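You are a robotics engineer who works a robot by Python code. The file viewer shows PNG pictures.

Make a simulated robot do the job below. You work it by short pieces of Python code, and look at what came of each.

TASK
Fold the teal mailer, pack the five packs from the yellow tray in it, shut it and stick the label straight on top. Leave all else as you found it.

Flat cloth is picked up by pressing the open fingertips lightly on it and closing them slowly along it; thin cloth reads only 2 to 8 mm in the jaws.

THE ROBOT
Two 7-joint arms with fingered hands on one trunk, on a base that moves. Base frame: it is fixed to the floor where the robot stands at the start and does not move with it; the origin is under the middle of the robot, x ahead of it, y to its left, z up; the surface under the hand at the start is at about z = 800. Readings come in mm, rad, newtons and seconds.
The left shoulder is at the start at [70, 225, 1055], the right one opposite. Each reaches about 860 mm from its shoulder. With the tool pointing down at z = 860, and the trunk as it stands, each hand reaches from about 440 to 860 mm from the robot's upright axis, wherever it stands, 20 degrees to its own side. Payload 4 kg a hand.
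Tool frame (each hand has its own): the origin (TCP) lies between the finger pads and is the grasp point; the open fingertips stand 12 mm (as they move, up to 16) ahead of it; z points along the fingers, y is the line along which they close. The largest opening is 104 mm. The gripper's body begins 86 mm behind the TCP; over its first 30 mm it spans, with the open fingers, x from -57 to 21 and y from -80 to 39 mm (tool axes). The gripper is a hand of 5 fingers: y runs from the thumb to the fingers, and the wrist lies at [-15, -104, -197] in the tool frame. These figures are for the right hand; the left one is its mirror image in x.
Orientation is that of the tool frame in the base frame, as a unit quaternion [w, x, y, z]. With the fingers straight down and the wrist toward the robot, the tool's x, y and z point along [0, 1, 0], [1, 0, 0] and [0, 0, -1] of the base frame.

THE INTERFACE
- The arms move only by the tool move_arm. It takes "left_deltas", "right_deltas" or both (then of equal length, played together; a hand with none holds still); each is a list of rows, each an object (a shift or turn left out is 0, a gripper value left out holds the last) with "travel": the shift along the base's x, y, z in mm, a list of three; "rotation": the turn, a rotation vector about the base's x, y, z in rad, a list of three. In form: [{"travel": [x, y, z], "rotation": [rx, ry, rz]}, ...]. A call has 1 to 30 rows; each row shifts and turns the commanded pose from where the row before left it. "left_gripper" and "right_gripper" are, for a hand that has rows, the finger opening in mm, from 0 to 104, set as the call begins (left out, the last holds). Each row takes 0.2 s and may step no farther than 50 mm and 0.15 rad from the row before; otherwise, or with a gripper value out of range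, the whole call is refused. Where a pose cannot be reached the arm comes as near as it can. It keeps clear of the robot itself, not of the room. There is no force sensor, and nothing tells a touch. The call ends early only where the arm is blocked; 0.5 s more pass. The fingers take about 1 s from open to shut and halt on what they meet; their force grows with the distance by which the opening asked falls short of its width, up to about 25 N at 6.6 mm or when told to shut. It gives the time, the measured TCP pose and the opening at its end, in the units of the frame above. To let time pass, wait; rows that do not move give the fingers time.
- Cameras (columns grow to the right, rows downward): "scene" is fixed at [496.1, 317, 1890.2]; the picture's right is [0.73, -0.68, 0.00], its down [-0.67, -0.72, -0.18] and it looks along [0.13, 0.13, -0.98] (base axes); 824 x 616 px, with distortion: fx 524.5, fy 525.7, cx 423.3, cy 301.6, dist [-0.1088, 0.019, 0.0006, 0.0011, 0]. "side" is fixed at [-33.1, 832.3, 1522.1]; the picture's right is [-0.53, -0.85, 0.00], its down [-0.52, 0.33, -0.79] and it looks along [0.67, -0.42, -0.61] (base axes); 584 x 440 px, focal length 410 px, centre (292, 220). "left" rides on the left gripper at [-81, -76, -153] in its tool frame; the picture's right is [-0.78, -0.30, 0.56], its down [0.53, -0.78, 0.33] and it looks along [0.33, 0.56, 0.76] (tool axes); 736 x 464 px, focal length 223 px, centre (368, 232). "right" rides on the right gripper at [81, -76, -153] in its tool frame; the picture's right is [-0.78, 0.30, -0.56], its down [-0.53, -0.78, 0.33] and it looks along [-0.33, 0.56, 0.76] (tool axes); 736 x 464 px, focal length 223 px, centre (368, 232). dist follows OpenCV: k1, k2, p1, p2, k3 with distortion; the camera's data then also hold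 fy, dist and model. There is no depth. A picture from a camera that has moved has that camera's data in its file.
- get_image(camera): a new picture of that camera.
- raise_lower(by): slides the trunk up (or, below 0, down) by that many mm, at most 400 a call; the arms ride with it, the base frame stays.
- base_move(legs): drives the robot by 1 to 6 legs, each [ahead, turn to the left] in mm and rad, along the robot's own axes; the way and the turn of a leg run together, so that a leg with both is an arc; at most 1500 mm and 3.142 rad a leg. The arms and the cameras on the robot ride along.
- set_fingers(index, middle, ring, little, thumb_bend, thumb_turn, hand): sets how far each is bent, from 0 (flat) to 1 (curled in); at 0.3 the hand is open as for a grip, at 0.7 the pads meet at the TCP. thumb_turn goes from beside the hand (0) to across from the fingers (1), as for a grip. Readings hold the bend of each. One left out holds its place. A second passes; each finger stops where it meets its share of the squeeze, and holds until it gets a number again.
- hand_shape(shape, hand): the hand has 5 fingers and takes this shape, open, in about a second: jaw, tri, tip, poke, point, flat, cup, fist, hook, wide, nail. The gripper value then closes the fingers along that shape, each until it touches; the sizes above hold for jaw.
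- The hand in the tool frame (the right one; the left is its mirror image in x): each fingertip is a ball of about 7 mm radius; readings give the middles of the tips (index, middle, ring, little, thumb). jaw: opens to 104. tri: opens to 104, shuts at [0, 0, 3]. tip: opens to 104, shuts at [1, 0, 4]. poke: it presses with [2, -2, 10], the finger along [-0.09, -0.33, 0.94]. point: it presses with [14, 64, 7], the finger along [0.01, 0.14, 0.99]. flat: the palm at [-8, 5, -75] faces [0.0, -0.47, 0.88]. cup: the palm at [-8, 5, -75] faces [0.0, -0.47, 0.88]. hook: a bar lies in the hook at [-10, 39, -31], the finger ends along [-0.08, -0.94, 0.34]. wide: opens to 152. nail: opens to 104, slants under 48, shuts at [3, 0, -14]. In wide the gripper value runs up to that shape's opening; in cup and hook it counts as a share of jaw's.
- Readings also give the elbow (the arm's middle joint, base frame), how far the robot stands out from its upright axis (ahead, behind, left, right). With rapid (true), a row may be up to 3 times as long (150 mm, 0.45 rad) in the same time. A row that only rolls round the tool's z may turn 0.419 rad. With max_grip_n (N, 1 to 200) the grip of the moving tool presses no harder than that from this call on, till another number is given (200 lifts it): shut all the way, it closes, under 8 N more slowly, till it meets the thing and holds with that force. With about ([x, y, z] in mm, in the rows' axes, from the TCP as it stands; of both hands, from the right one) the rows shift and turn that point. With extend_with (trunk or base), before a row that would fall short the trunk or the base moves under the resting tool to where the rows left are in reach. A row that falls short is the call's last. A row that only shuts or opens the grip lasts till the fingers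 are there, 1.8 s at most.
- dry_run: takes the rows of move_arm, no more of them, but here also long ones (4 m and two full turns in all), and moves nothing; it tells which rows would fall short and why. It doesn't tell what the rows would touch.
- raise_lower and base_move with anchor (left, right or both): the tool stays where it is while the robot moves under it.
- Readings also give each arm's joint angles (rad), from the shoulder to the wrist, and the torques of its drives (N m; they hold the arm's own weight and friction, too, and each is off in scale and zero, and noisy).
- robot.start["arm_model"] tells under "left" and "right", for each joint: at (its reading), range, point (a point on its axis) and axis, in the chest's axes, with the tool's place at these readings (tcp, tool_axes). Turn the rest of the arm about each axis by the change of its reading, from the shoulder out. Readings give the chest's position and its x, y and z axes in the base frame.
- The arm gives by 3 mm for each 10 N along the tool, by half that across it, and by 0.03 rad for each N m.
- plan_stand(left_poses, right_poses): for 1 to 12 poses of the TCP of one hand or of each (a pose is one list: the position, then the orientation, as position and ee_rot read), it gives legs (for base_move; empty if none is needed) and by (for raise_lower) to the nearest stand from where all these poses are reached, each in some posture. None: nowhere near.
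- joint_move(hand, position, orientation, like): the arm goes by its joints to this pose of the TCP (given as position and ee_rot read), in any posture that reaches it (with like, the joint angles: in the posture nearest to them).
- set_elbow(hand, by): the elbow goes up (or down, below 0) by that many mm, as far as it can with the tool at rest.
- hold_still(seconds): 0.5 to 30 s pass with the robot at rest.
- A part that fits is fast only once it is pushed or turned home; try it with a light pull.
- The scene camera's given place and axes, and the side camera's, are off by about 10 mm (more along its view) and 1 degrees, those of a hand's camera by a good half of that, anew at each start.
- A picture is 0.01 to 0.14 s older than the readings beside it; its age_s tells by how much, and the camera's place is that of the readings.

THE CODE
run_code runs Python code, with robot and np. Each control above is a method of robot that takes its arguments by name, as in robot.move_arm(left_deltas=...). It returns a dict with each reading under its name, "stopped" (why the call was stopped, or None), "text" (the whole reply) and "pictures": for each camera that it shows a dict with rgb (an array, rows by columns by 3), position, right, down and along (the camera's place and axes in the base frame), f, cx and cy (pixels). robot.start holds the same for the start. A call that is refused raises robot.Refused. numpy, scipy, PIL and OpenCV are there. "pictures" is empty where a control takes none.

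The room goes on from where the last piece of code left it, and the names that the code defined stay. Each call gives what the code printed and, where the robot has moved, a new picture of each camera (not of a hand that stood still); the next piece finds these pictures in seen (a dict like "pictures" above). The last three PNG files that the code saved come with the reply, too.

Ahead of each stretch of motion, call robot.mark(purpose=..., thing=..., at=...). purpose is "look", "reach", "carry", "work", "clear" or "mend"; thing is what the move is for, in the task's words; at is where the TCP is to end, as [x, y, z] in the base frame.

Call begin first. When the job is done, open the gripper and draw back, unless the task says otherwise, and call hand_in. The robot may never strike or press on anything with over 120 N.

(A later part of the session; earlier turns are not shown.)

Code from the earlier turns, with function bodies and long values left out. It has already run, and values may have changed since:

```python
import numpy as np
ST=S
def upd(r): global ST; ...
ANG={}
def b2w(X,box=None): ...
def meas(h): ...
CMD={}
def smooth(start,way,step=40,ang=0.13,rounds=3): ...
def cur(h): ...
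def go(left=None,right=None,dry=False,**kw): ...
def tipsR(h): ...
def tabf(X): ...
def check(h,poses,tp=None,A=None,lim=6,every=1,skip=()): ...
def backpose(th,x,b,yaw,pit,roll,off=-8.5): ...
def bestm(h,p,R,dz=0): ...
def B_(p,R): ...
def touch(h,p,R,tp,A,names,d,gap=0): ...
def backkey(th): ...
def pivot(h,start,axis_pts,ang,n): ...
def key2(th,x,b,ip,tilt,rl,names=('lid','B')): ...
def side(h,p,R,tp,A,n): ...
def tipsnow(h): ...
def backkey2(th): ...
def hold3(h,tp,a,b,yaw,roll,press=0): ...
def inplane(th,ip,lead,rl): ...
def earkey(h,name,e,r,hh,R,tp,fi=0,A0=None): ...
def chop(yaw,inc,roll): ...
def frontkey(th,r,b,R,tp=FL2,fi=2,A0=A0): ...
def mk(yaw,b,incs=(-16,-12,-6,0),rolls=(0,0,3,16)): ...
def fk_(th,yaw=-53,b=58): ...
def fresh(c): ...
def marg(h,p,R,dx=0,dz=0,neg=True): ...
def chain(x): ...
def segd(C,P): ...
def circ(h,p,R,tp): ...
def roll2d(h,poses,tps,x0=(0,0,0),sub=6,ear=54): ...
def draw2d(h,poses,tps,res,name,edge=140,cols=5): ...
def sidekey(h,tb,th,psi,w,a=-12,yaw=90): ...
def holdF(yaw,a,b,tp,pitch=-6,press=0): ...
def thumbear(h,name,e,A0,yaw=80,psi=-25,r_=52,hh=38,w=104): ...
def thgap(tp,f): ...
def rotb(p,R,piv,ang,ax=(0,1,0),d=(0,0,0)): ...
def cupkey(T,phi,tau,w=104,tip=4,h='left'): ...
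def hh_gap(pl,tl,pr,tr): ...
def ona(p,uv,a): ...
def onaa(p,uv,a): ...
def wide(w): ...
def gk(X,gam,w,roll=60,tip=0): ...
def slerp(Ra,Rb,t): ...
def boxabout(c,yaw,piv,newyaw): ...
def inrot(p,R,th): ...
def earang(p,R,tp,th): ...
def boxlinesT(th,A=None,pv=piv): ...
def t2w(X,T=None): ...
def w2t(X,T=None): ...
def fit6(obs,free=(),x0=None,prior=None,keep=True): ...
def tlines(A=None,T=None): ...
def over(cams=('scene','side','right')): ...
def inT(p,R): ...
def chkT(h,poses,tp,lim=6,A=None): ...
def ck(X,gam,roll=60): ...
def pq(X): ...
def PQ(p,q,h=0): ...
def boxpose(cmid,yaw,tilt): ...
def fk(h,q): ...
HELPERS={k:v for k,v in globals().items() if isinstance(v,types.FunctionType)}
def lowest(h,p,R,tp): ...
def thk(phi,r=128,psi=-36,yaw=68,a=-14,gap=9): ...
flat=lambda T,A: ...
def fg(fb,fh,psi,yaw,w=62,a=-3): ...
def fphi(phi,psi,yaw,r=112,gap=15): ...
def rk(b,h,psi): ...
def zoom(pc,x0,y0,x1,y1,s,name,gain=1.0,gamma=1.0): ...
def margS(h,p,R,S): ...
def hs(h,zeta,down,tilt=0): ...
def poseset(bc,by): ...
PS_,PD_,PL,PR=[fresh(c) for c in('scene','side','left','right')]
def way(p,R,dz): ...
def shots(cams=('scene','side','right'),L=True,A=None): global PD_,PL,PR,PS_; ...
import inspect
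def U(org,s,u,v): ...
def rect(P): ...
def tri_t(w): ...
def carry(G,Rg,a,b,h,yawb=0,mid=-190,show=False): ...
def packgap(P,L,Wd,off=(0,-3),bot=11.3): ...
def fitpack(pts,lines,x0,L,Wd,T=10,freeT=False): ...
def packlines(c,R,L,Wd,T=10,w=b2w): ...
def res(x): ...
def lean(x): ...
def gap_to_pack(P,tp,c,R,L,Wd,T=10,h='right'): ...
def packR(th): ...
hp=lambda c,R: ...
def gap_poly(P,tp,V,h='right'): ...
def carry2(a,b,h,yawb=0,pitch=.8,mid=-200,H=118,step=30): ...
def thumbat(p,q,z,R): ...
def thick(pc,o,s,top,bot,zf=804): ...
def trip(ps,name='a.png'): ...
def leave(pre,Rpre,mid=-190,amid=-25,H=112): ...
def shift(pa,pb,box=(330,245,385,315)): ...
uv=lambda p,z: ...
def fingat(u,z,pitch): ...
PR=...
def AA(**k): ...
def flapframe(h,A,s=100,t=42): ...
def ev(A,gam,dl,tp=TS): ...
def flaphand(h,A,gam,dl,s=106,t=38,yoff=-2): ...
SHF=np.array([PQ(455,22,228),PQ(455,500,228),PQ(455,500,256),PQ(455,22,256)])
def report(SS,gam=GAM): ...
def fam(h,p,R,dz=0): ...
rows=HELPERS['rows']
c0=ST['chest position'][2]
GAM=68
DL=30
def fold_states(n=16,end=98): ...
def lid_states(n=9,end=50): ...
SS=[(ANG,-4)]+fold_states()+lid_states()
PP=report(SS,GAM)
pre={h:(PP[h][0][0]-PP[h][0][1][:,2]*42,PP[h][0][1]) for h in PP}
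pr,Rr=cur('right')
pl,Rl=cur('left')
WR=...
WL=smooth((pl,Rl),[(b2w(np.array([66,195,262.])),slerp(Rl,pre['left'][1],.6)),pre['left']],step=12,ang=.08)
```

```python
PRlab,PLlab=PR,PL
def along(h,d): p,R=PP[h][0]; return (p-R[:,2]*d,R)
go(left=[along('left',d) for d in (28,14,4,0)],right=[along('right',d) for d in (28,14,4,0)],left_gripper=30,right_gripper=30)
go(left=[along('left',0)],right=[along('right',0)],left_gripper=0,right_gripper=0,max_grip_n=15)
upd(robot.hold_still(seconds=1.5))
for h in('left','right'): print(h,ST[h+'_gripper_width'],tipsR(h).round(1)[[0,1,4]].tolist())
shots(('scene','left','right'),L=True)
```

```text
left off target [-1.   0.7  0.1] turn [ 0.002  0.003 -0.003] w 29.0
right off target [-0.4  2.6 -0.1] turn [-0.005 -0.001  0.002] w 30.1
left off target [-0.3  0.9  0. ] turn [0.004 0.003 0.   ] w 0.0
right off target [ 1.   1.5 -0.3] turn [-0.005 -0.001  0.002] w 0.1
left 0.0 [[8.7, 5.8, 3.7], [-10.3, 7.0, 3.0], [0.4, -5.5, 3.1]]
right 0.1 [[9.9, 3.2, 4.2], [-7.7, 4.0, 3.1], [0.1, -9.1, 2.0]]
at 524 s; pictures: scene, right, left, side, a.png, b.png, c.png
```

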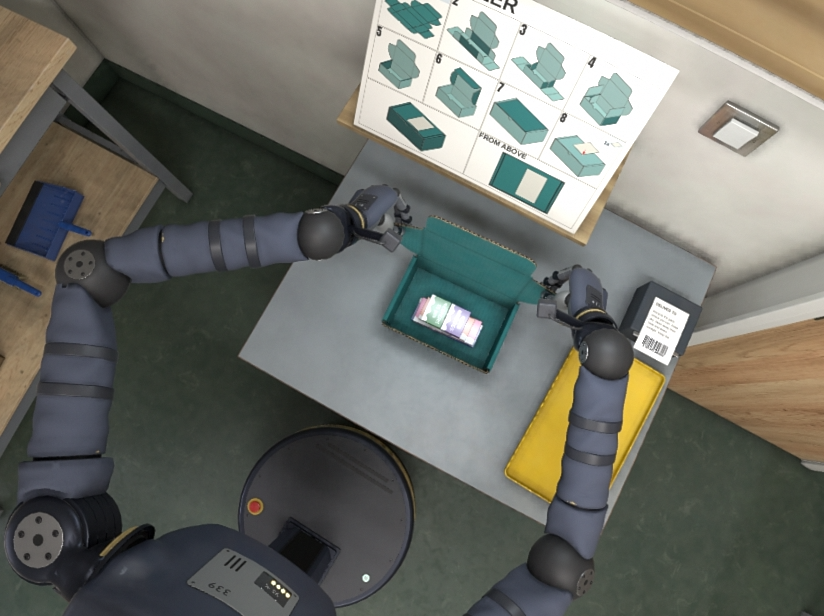

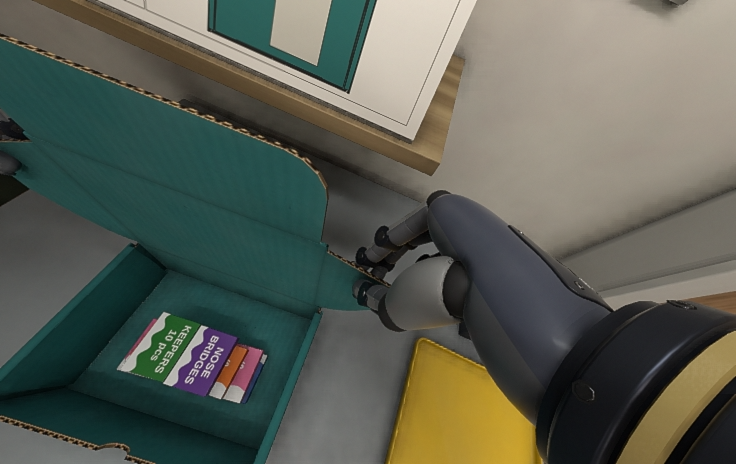

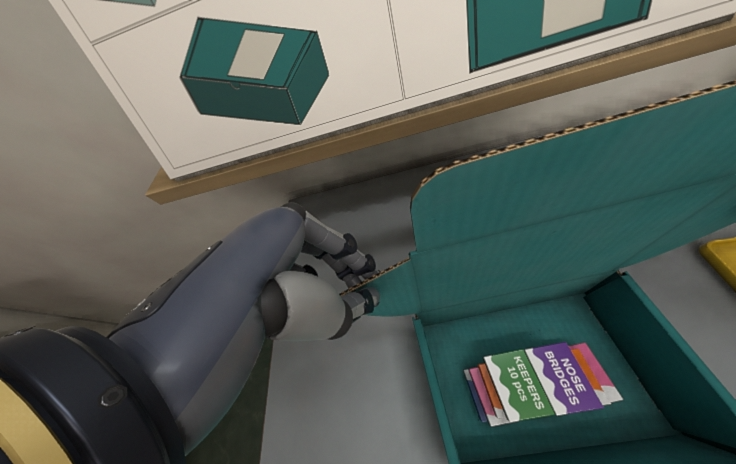

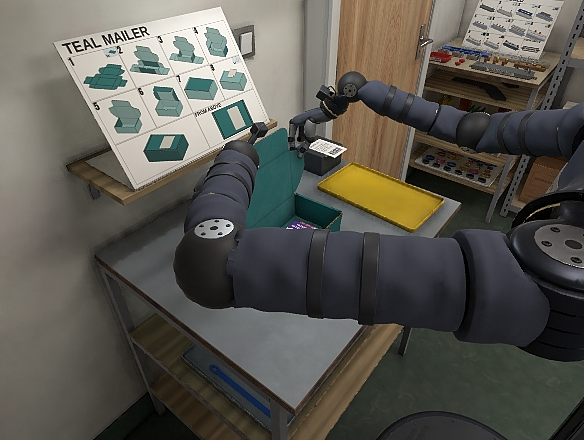

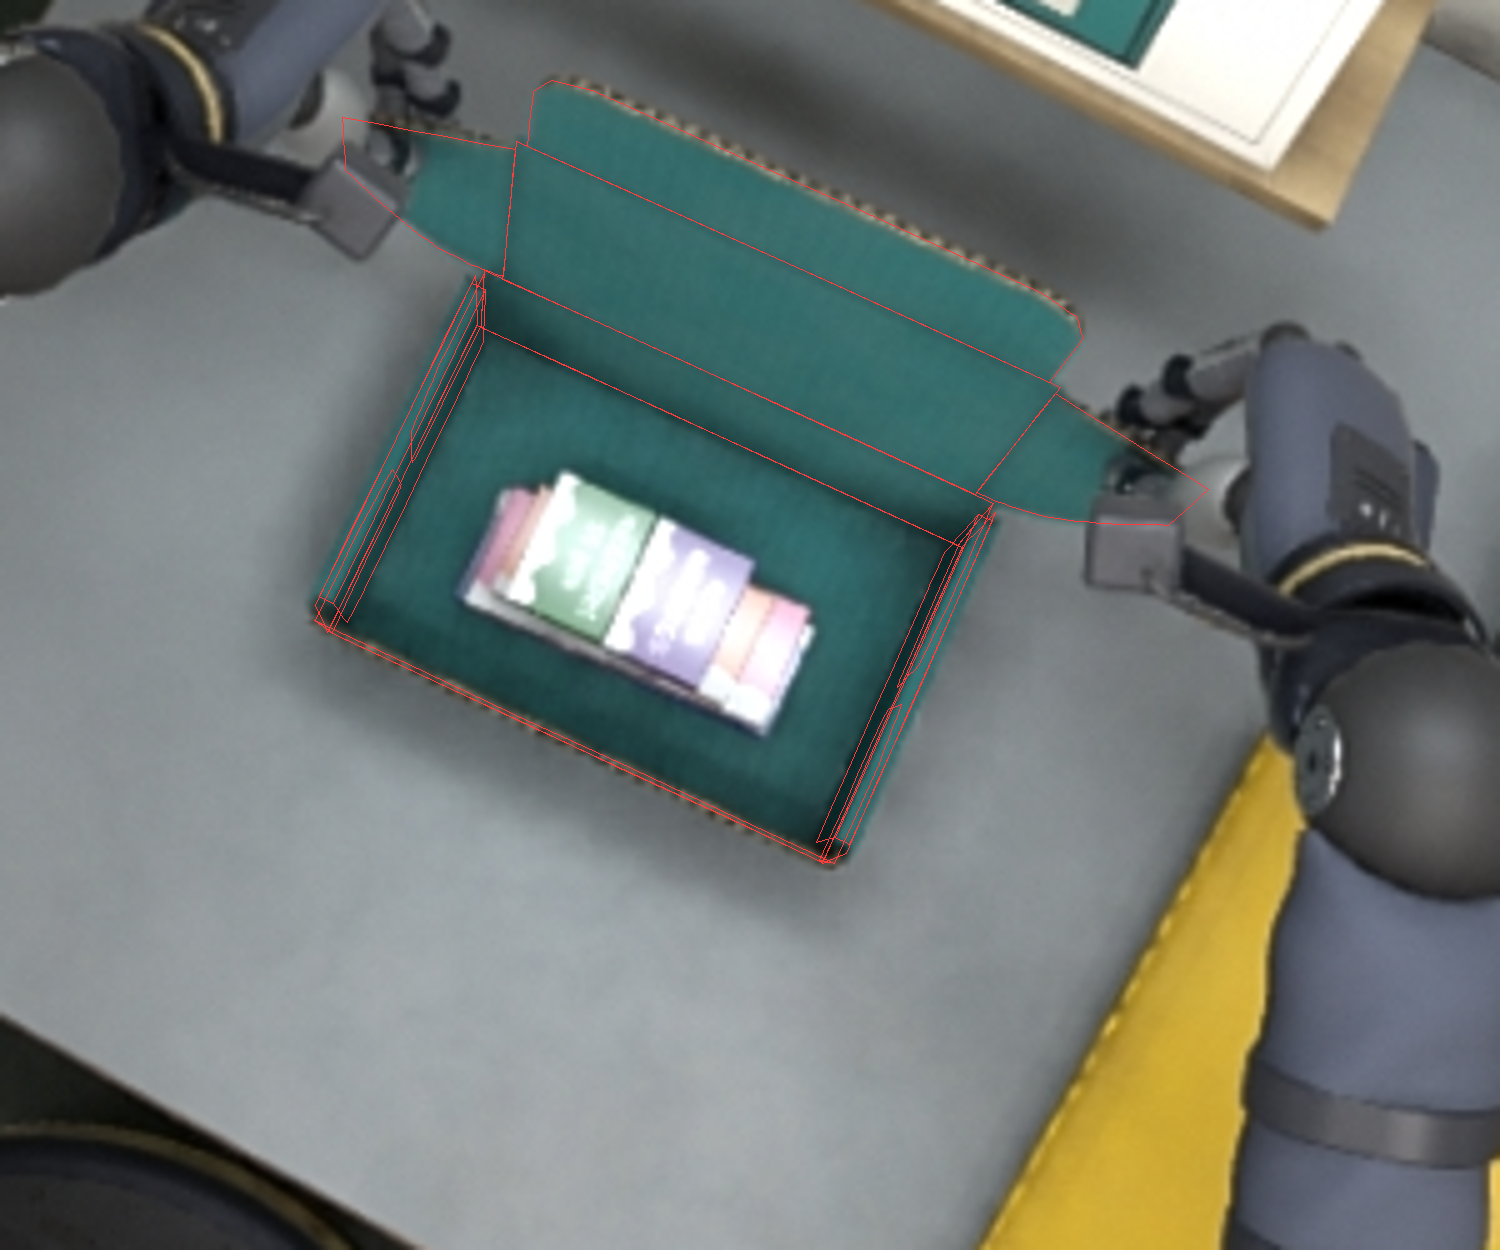

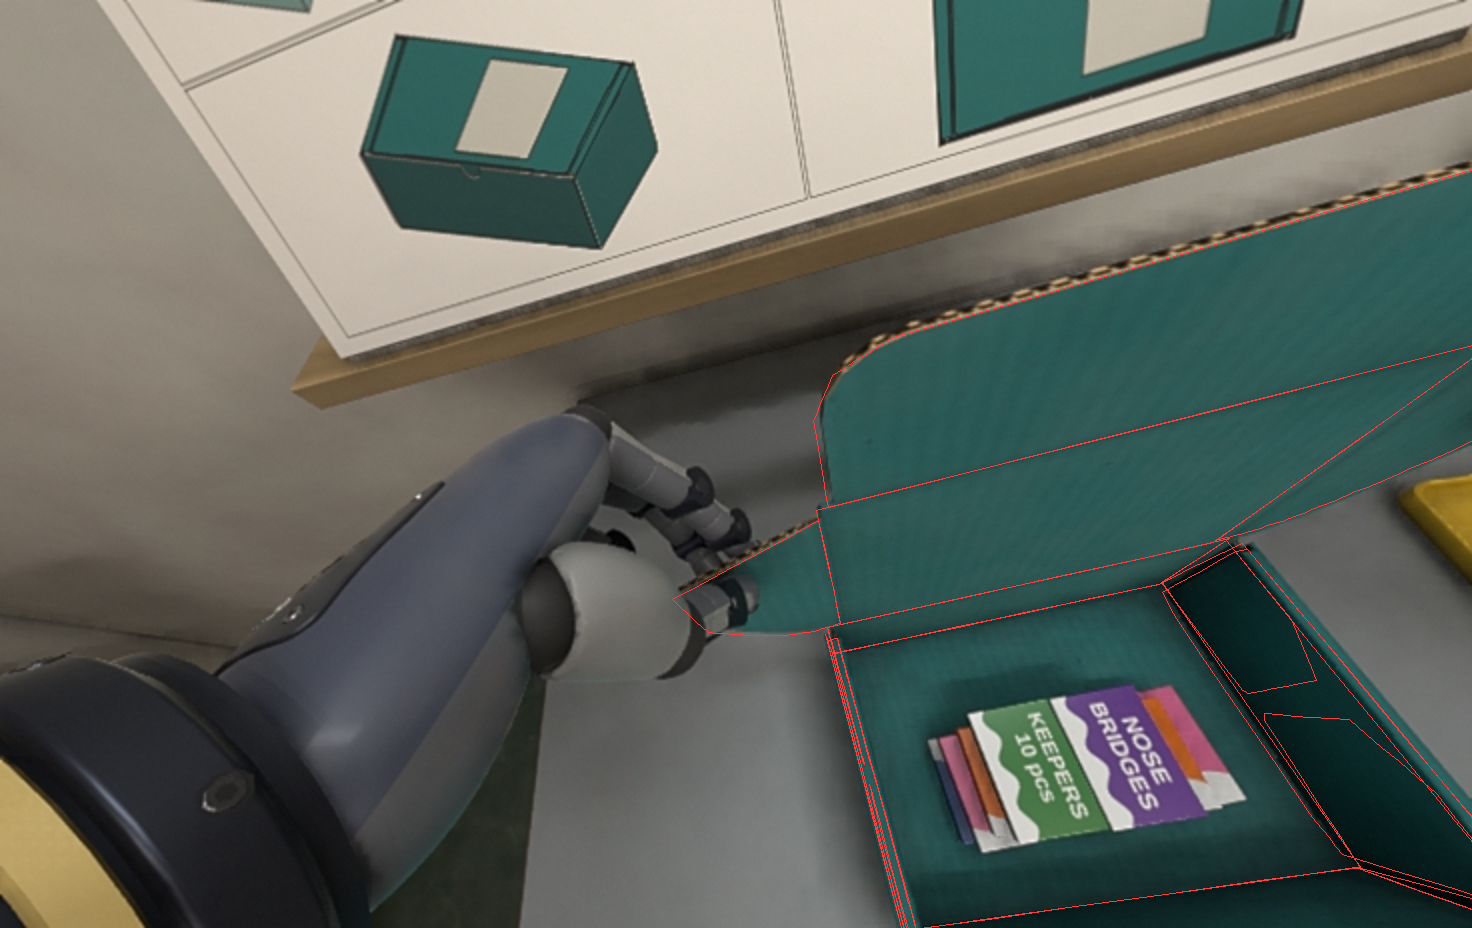

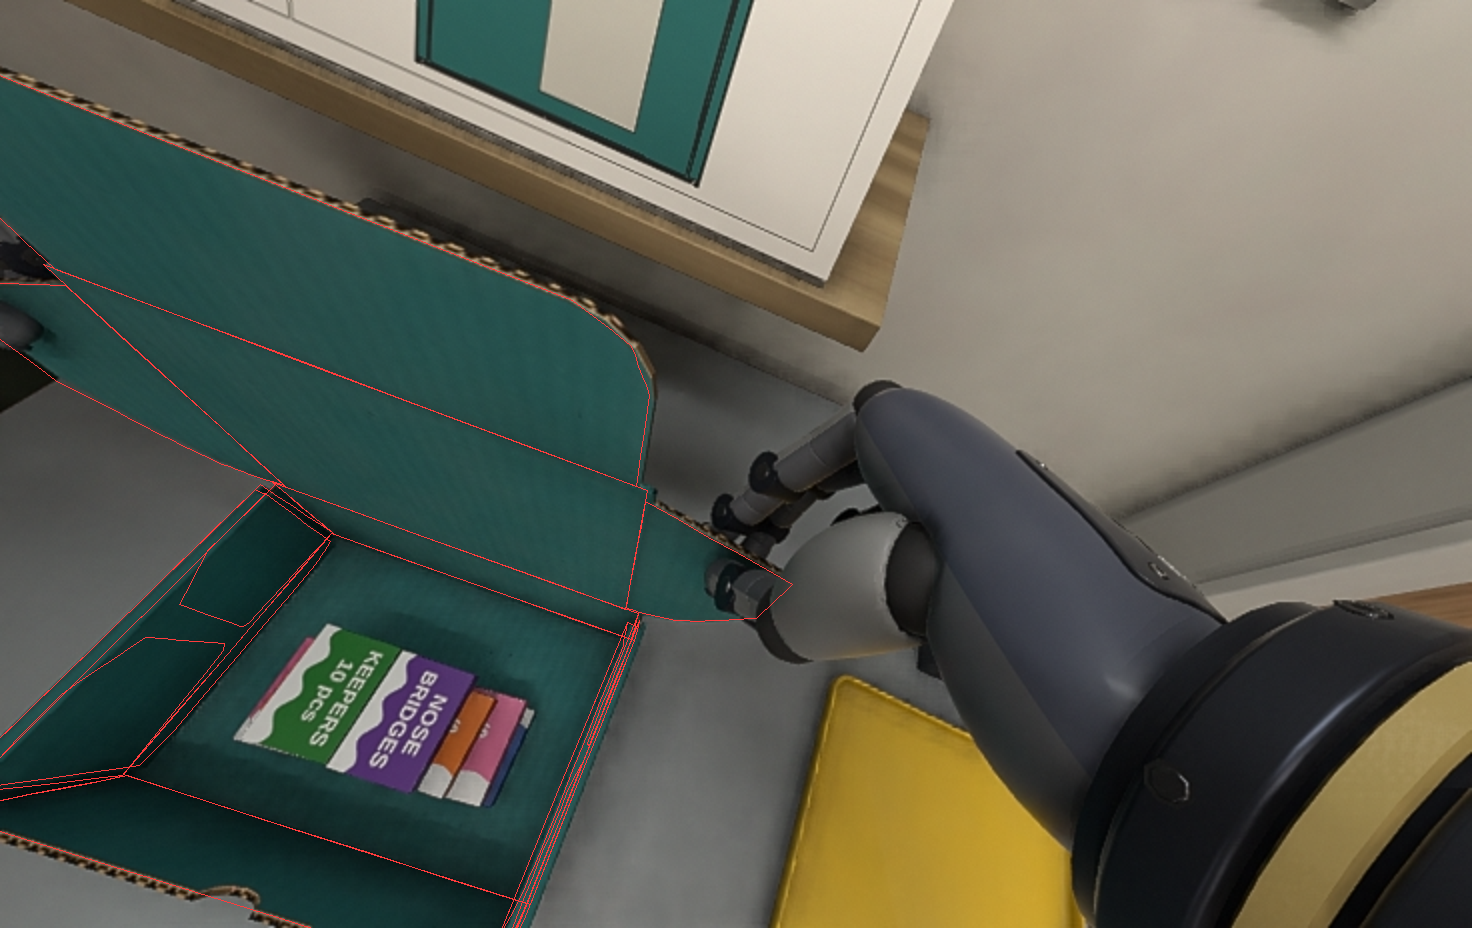

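```python
robot.mark(purpose='work',thing='dust flaps of the mailer lid',at=[float(v) for v in PP['right'][16][0]])
go(left=PP['left'][1:10],right=PP['right'][1:10])
for h in('left','right'): print(h,ST[h+'_gripper_width'],tipsR(h).round(1)[[0,1,4]].tolist(),ST[h+'_joint angles'])
shots(('scene','left','right'),L=True,A=SS[9][0])
```

```text
left off target [-1.4  1.7  1.9] turn [0.008 0.004 0.003] w 0.0
right off target [ 0.3 -1.1 -0.8] turn [-0.004 -0.008 -0.003] w 0.1
left 0.0 [[8.7, 5.8, 3.7], [-8.9, 6.4, 3.2], [-0.1, -7.3, 3.7]] [1.52, 0.394, -1.639, 1.431, 0.99, -1.511, 2.285]
right 0.1 [[9.2, 3.0, 4.3], [-6.0, 4.4, 3.9], [0.1, -9.1, 2.0]] [1.012, 0.356, -0.784, 1.396, 0.452, -1.63, 1.536]
at 526 s; pictures: scene, right, left, side, a.png, b.png, c.png
```

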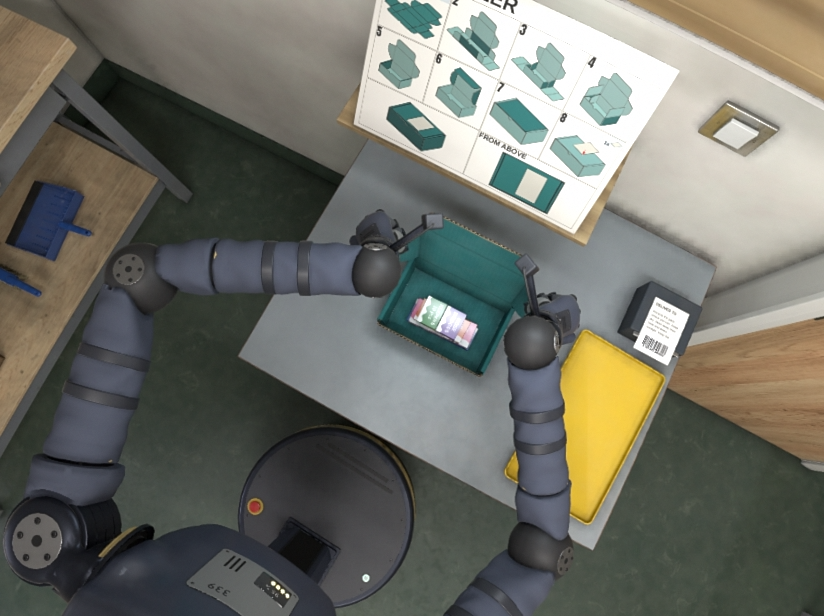

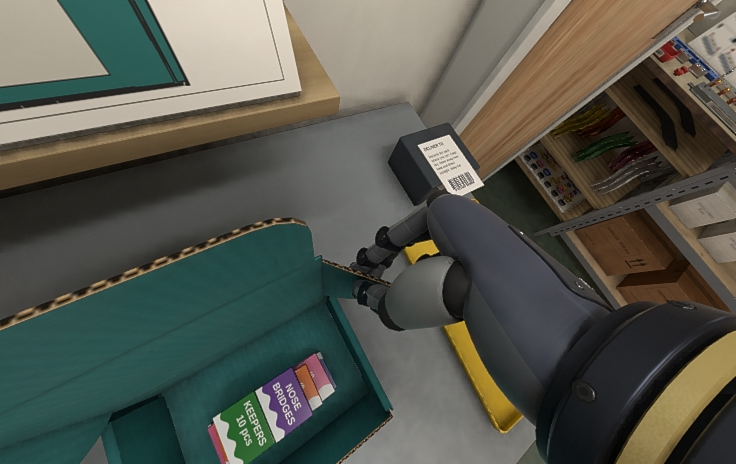

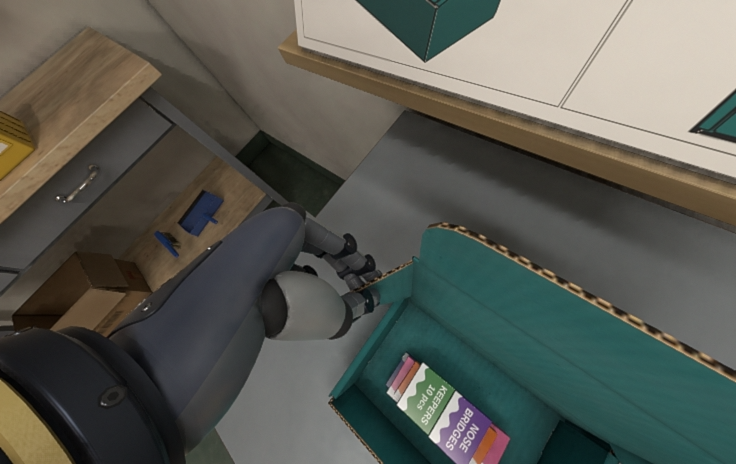

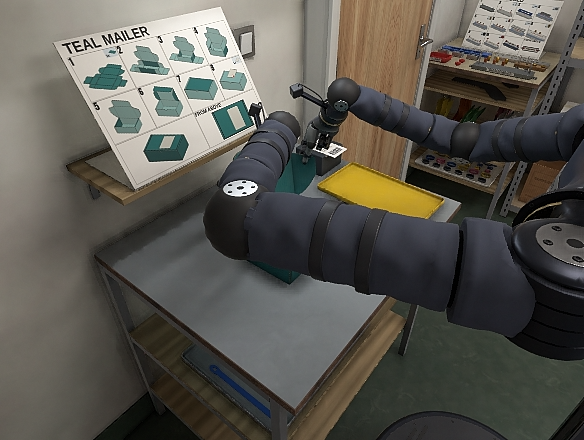

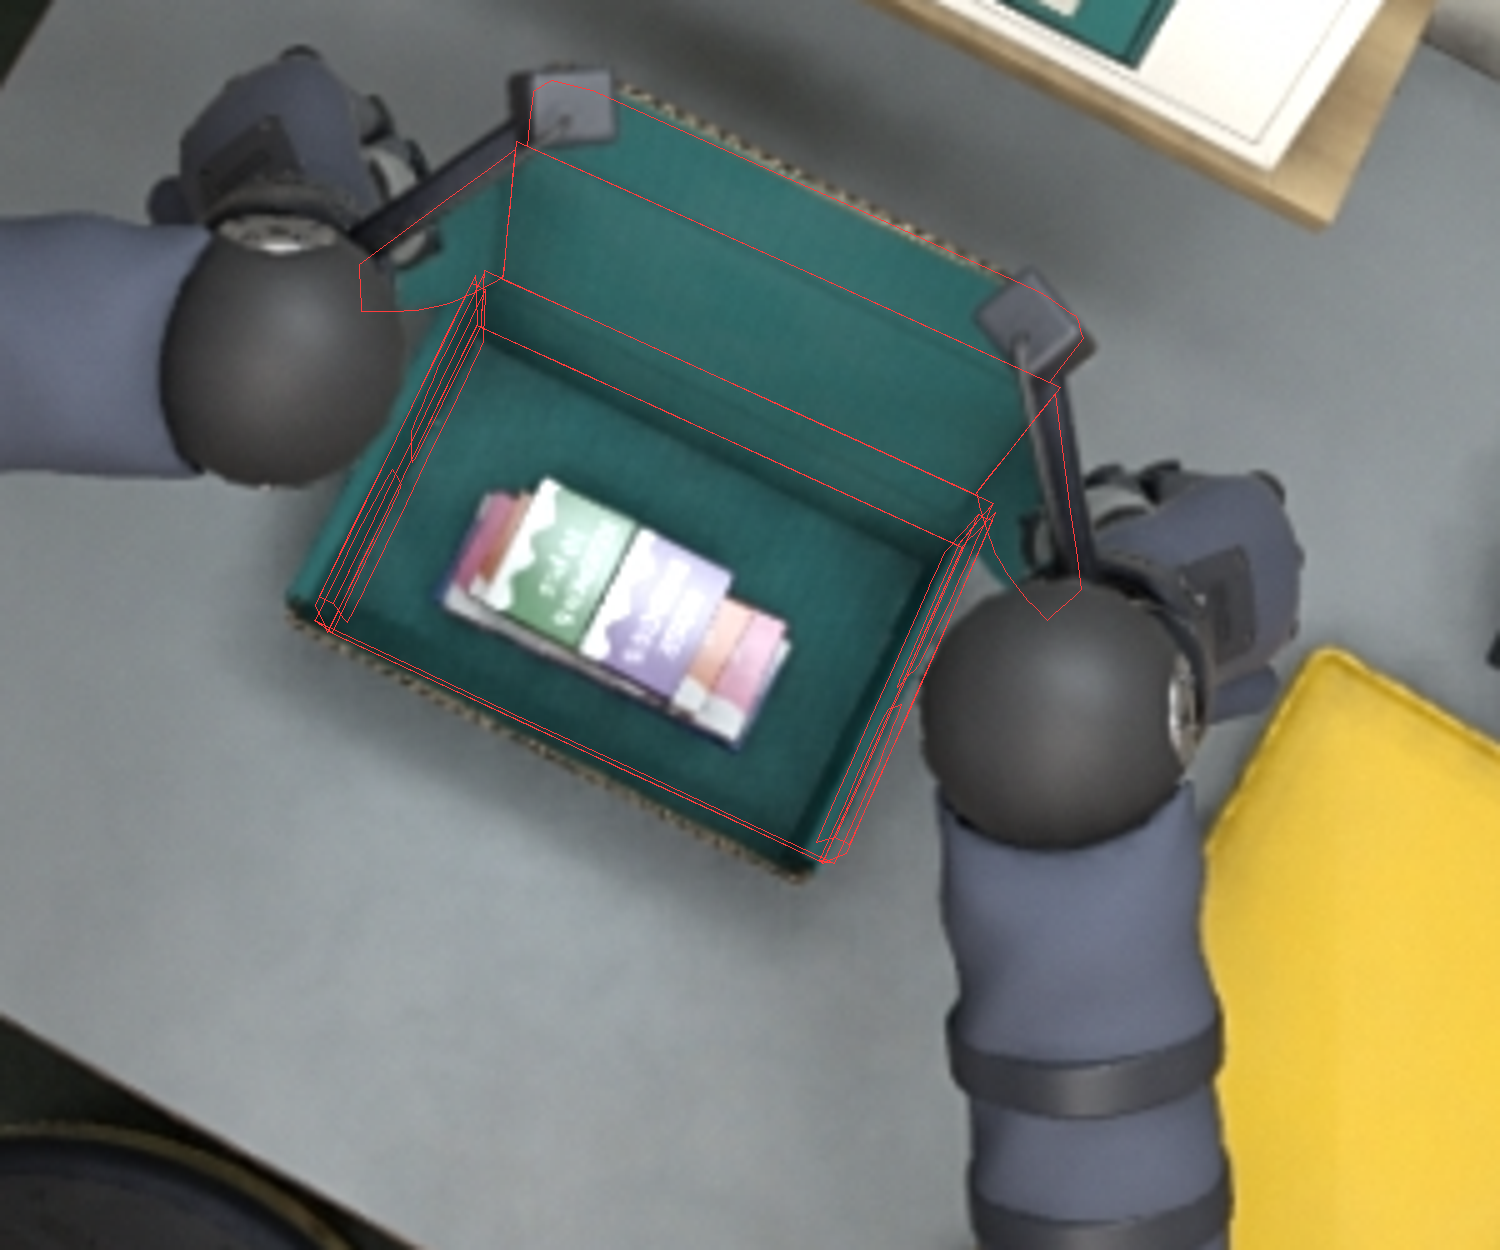

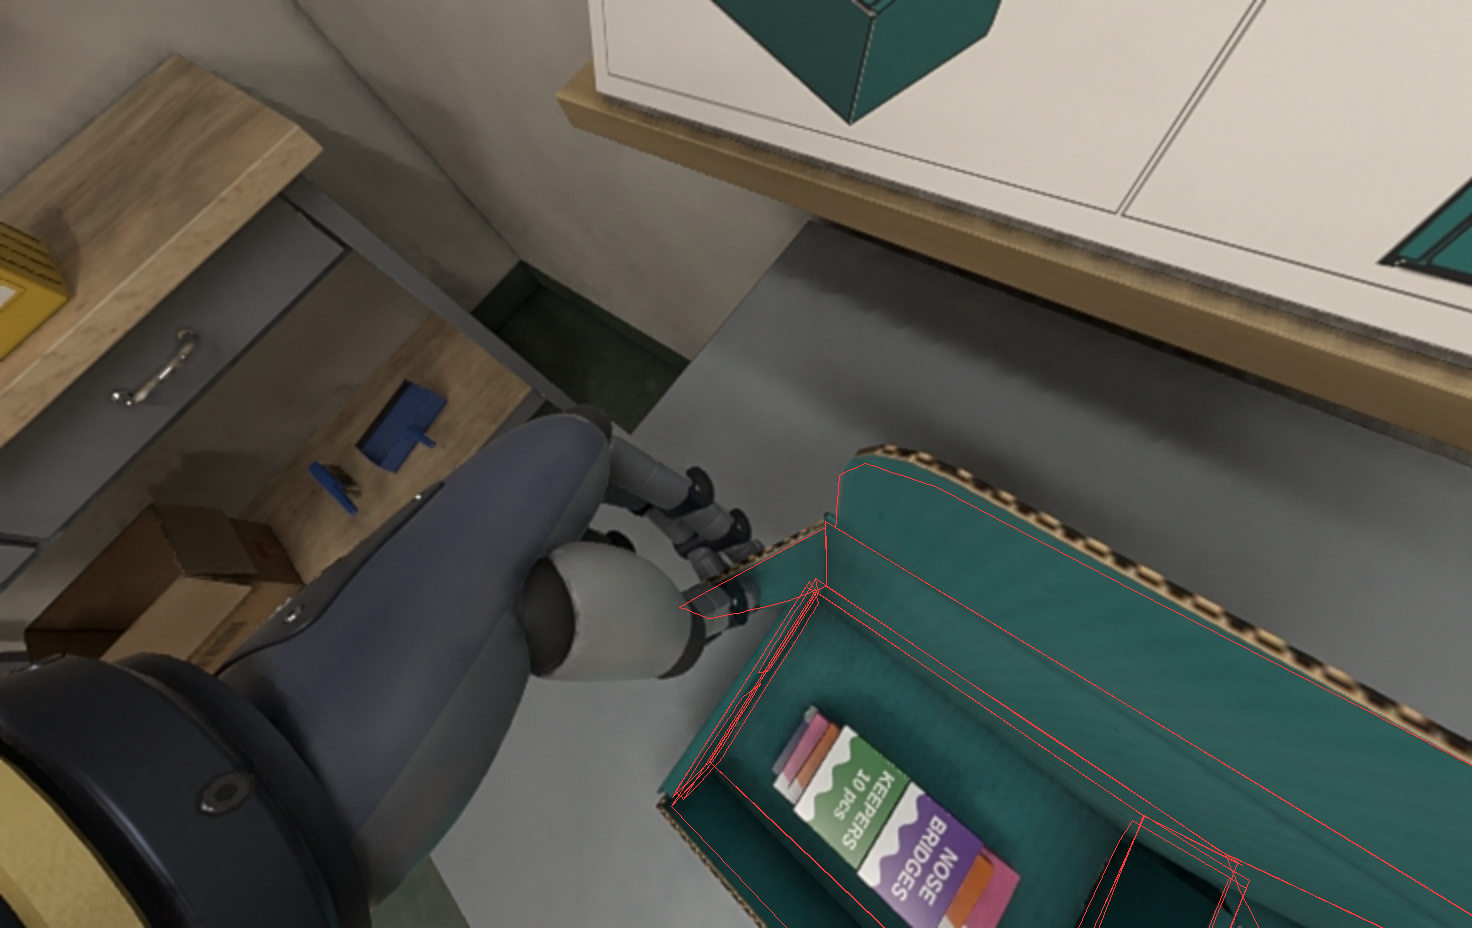

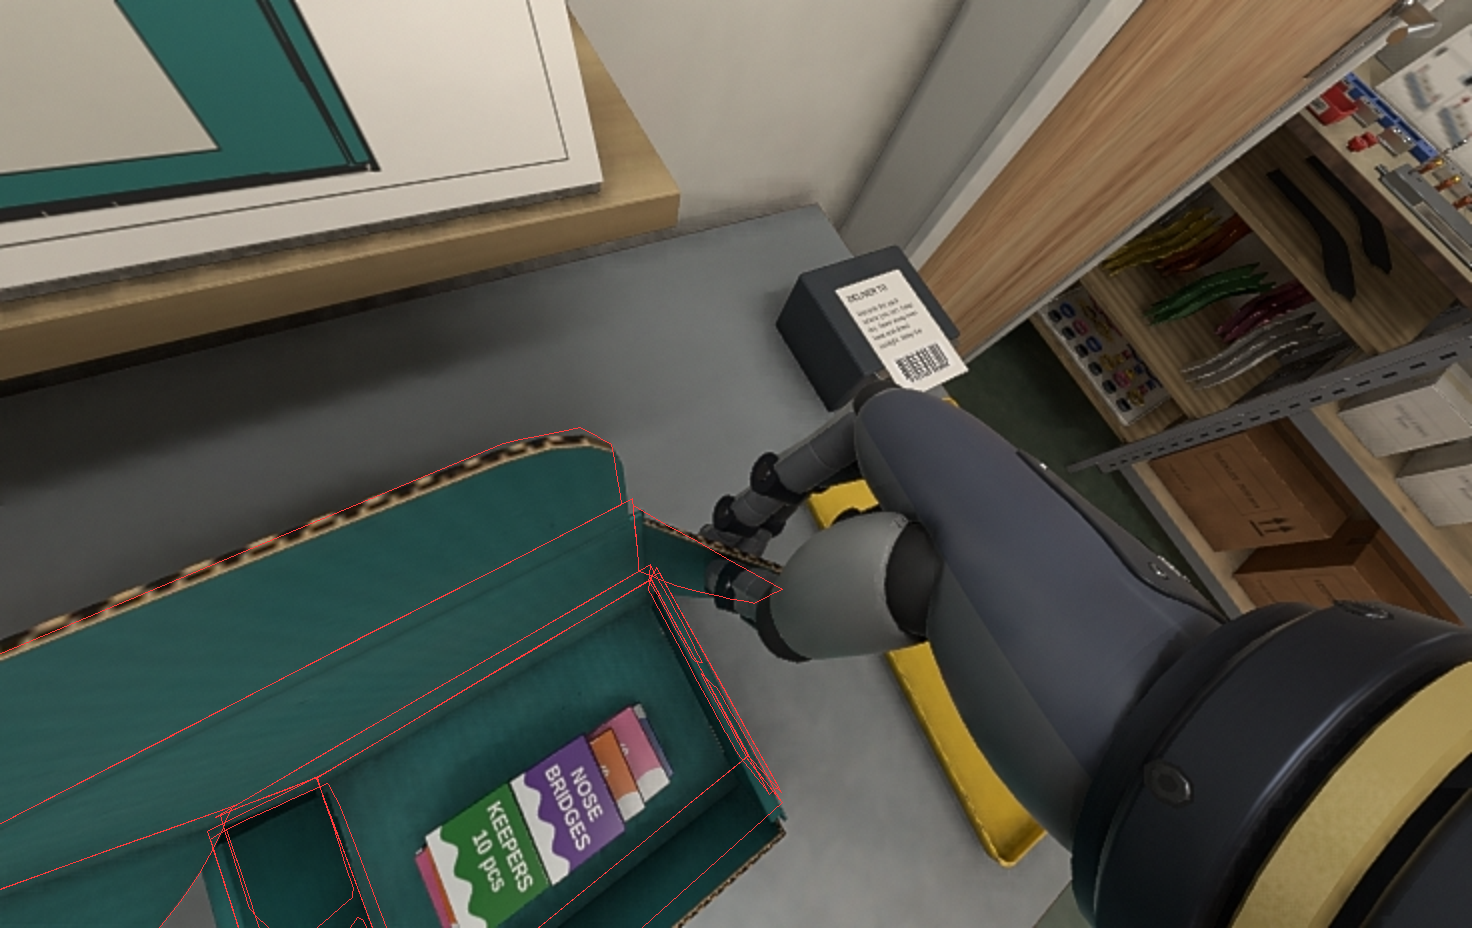

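```python
go(left=PP['left'][10:17],right=PP['right'][10:17])
for h in('left','right'): print(h,ST[h+'_gripper_width'],tipsR(h).round(1)[[0,1,4]].tolist(),ST[h+'_joint angles'],ST[h+'_elbow'])
shots(('scene','left','right'),L=True,A=SS[16][0])
```

```text
left off target [-1.3  2.3  2.3] turn [0.018 0.006 0.007] w 0.0
right off target [-0.  -3.   1.1] turn [-0.021 -0.003 -0.006] w 0.1
left 0.0 [[9.3, 5.1, 3.9], [-8.9, 6.4, 3.2], [-0.4, -10.7, 4.5]] [1.429, 0.318, -1.473, 1.325, 1.086, -1.635, 2.817] [343.3, 658.2, 1191.0]
right 0.1 [[8.4, 3.8, 3.8], [-9.1, 6.4, 3.9], [1.3, -11.1, 2.4]] [1.011, 0.222, -0.691, 1.311, 0.445, -1.857, 2.155] [484.0, 75.0, 1070.9]
at 528 s; pictures: scene, right, left, side, a.png, b.png, c.png
```

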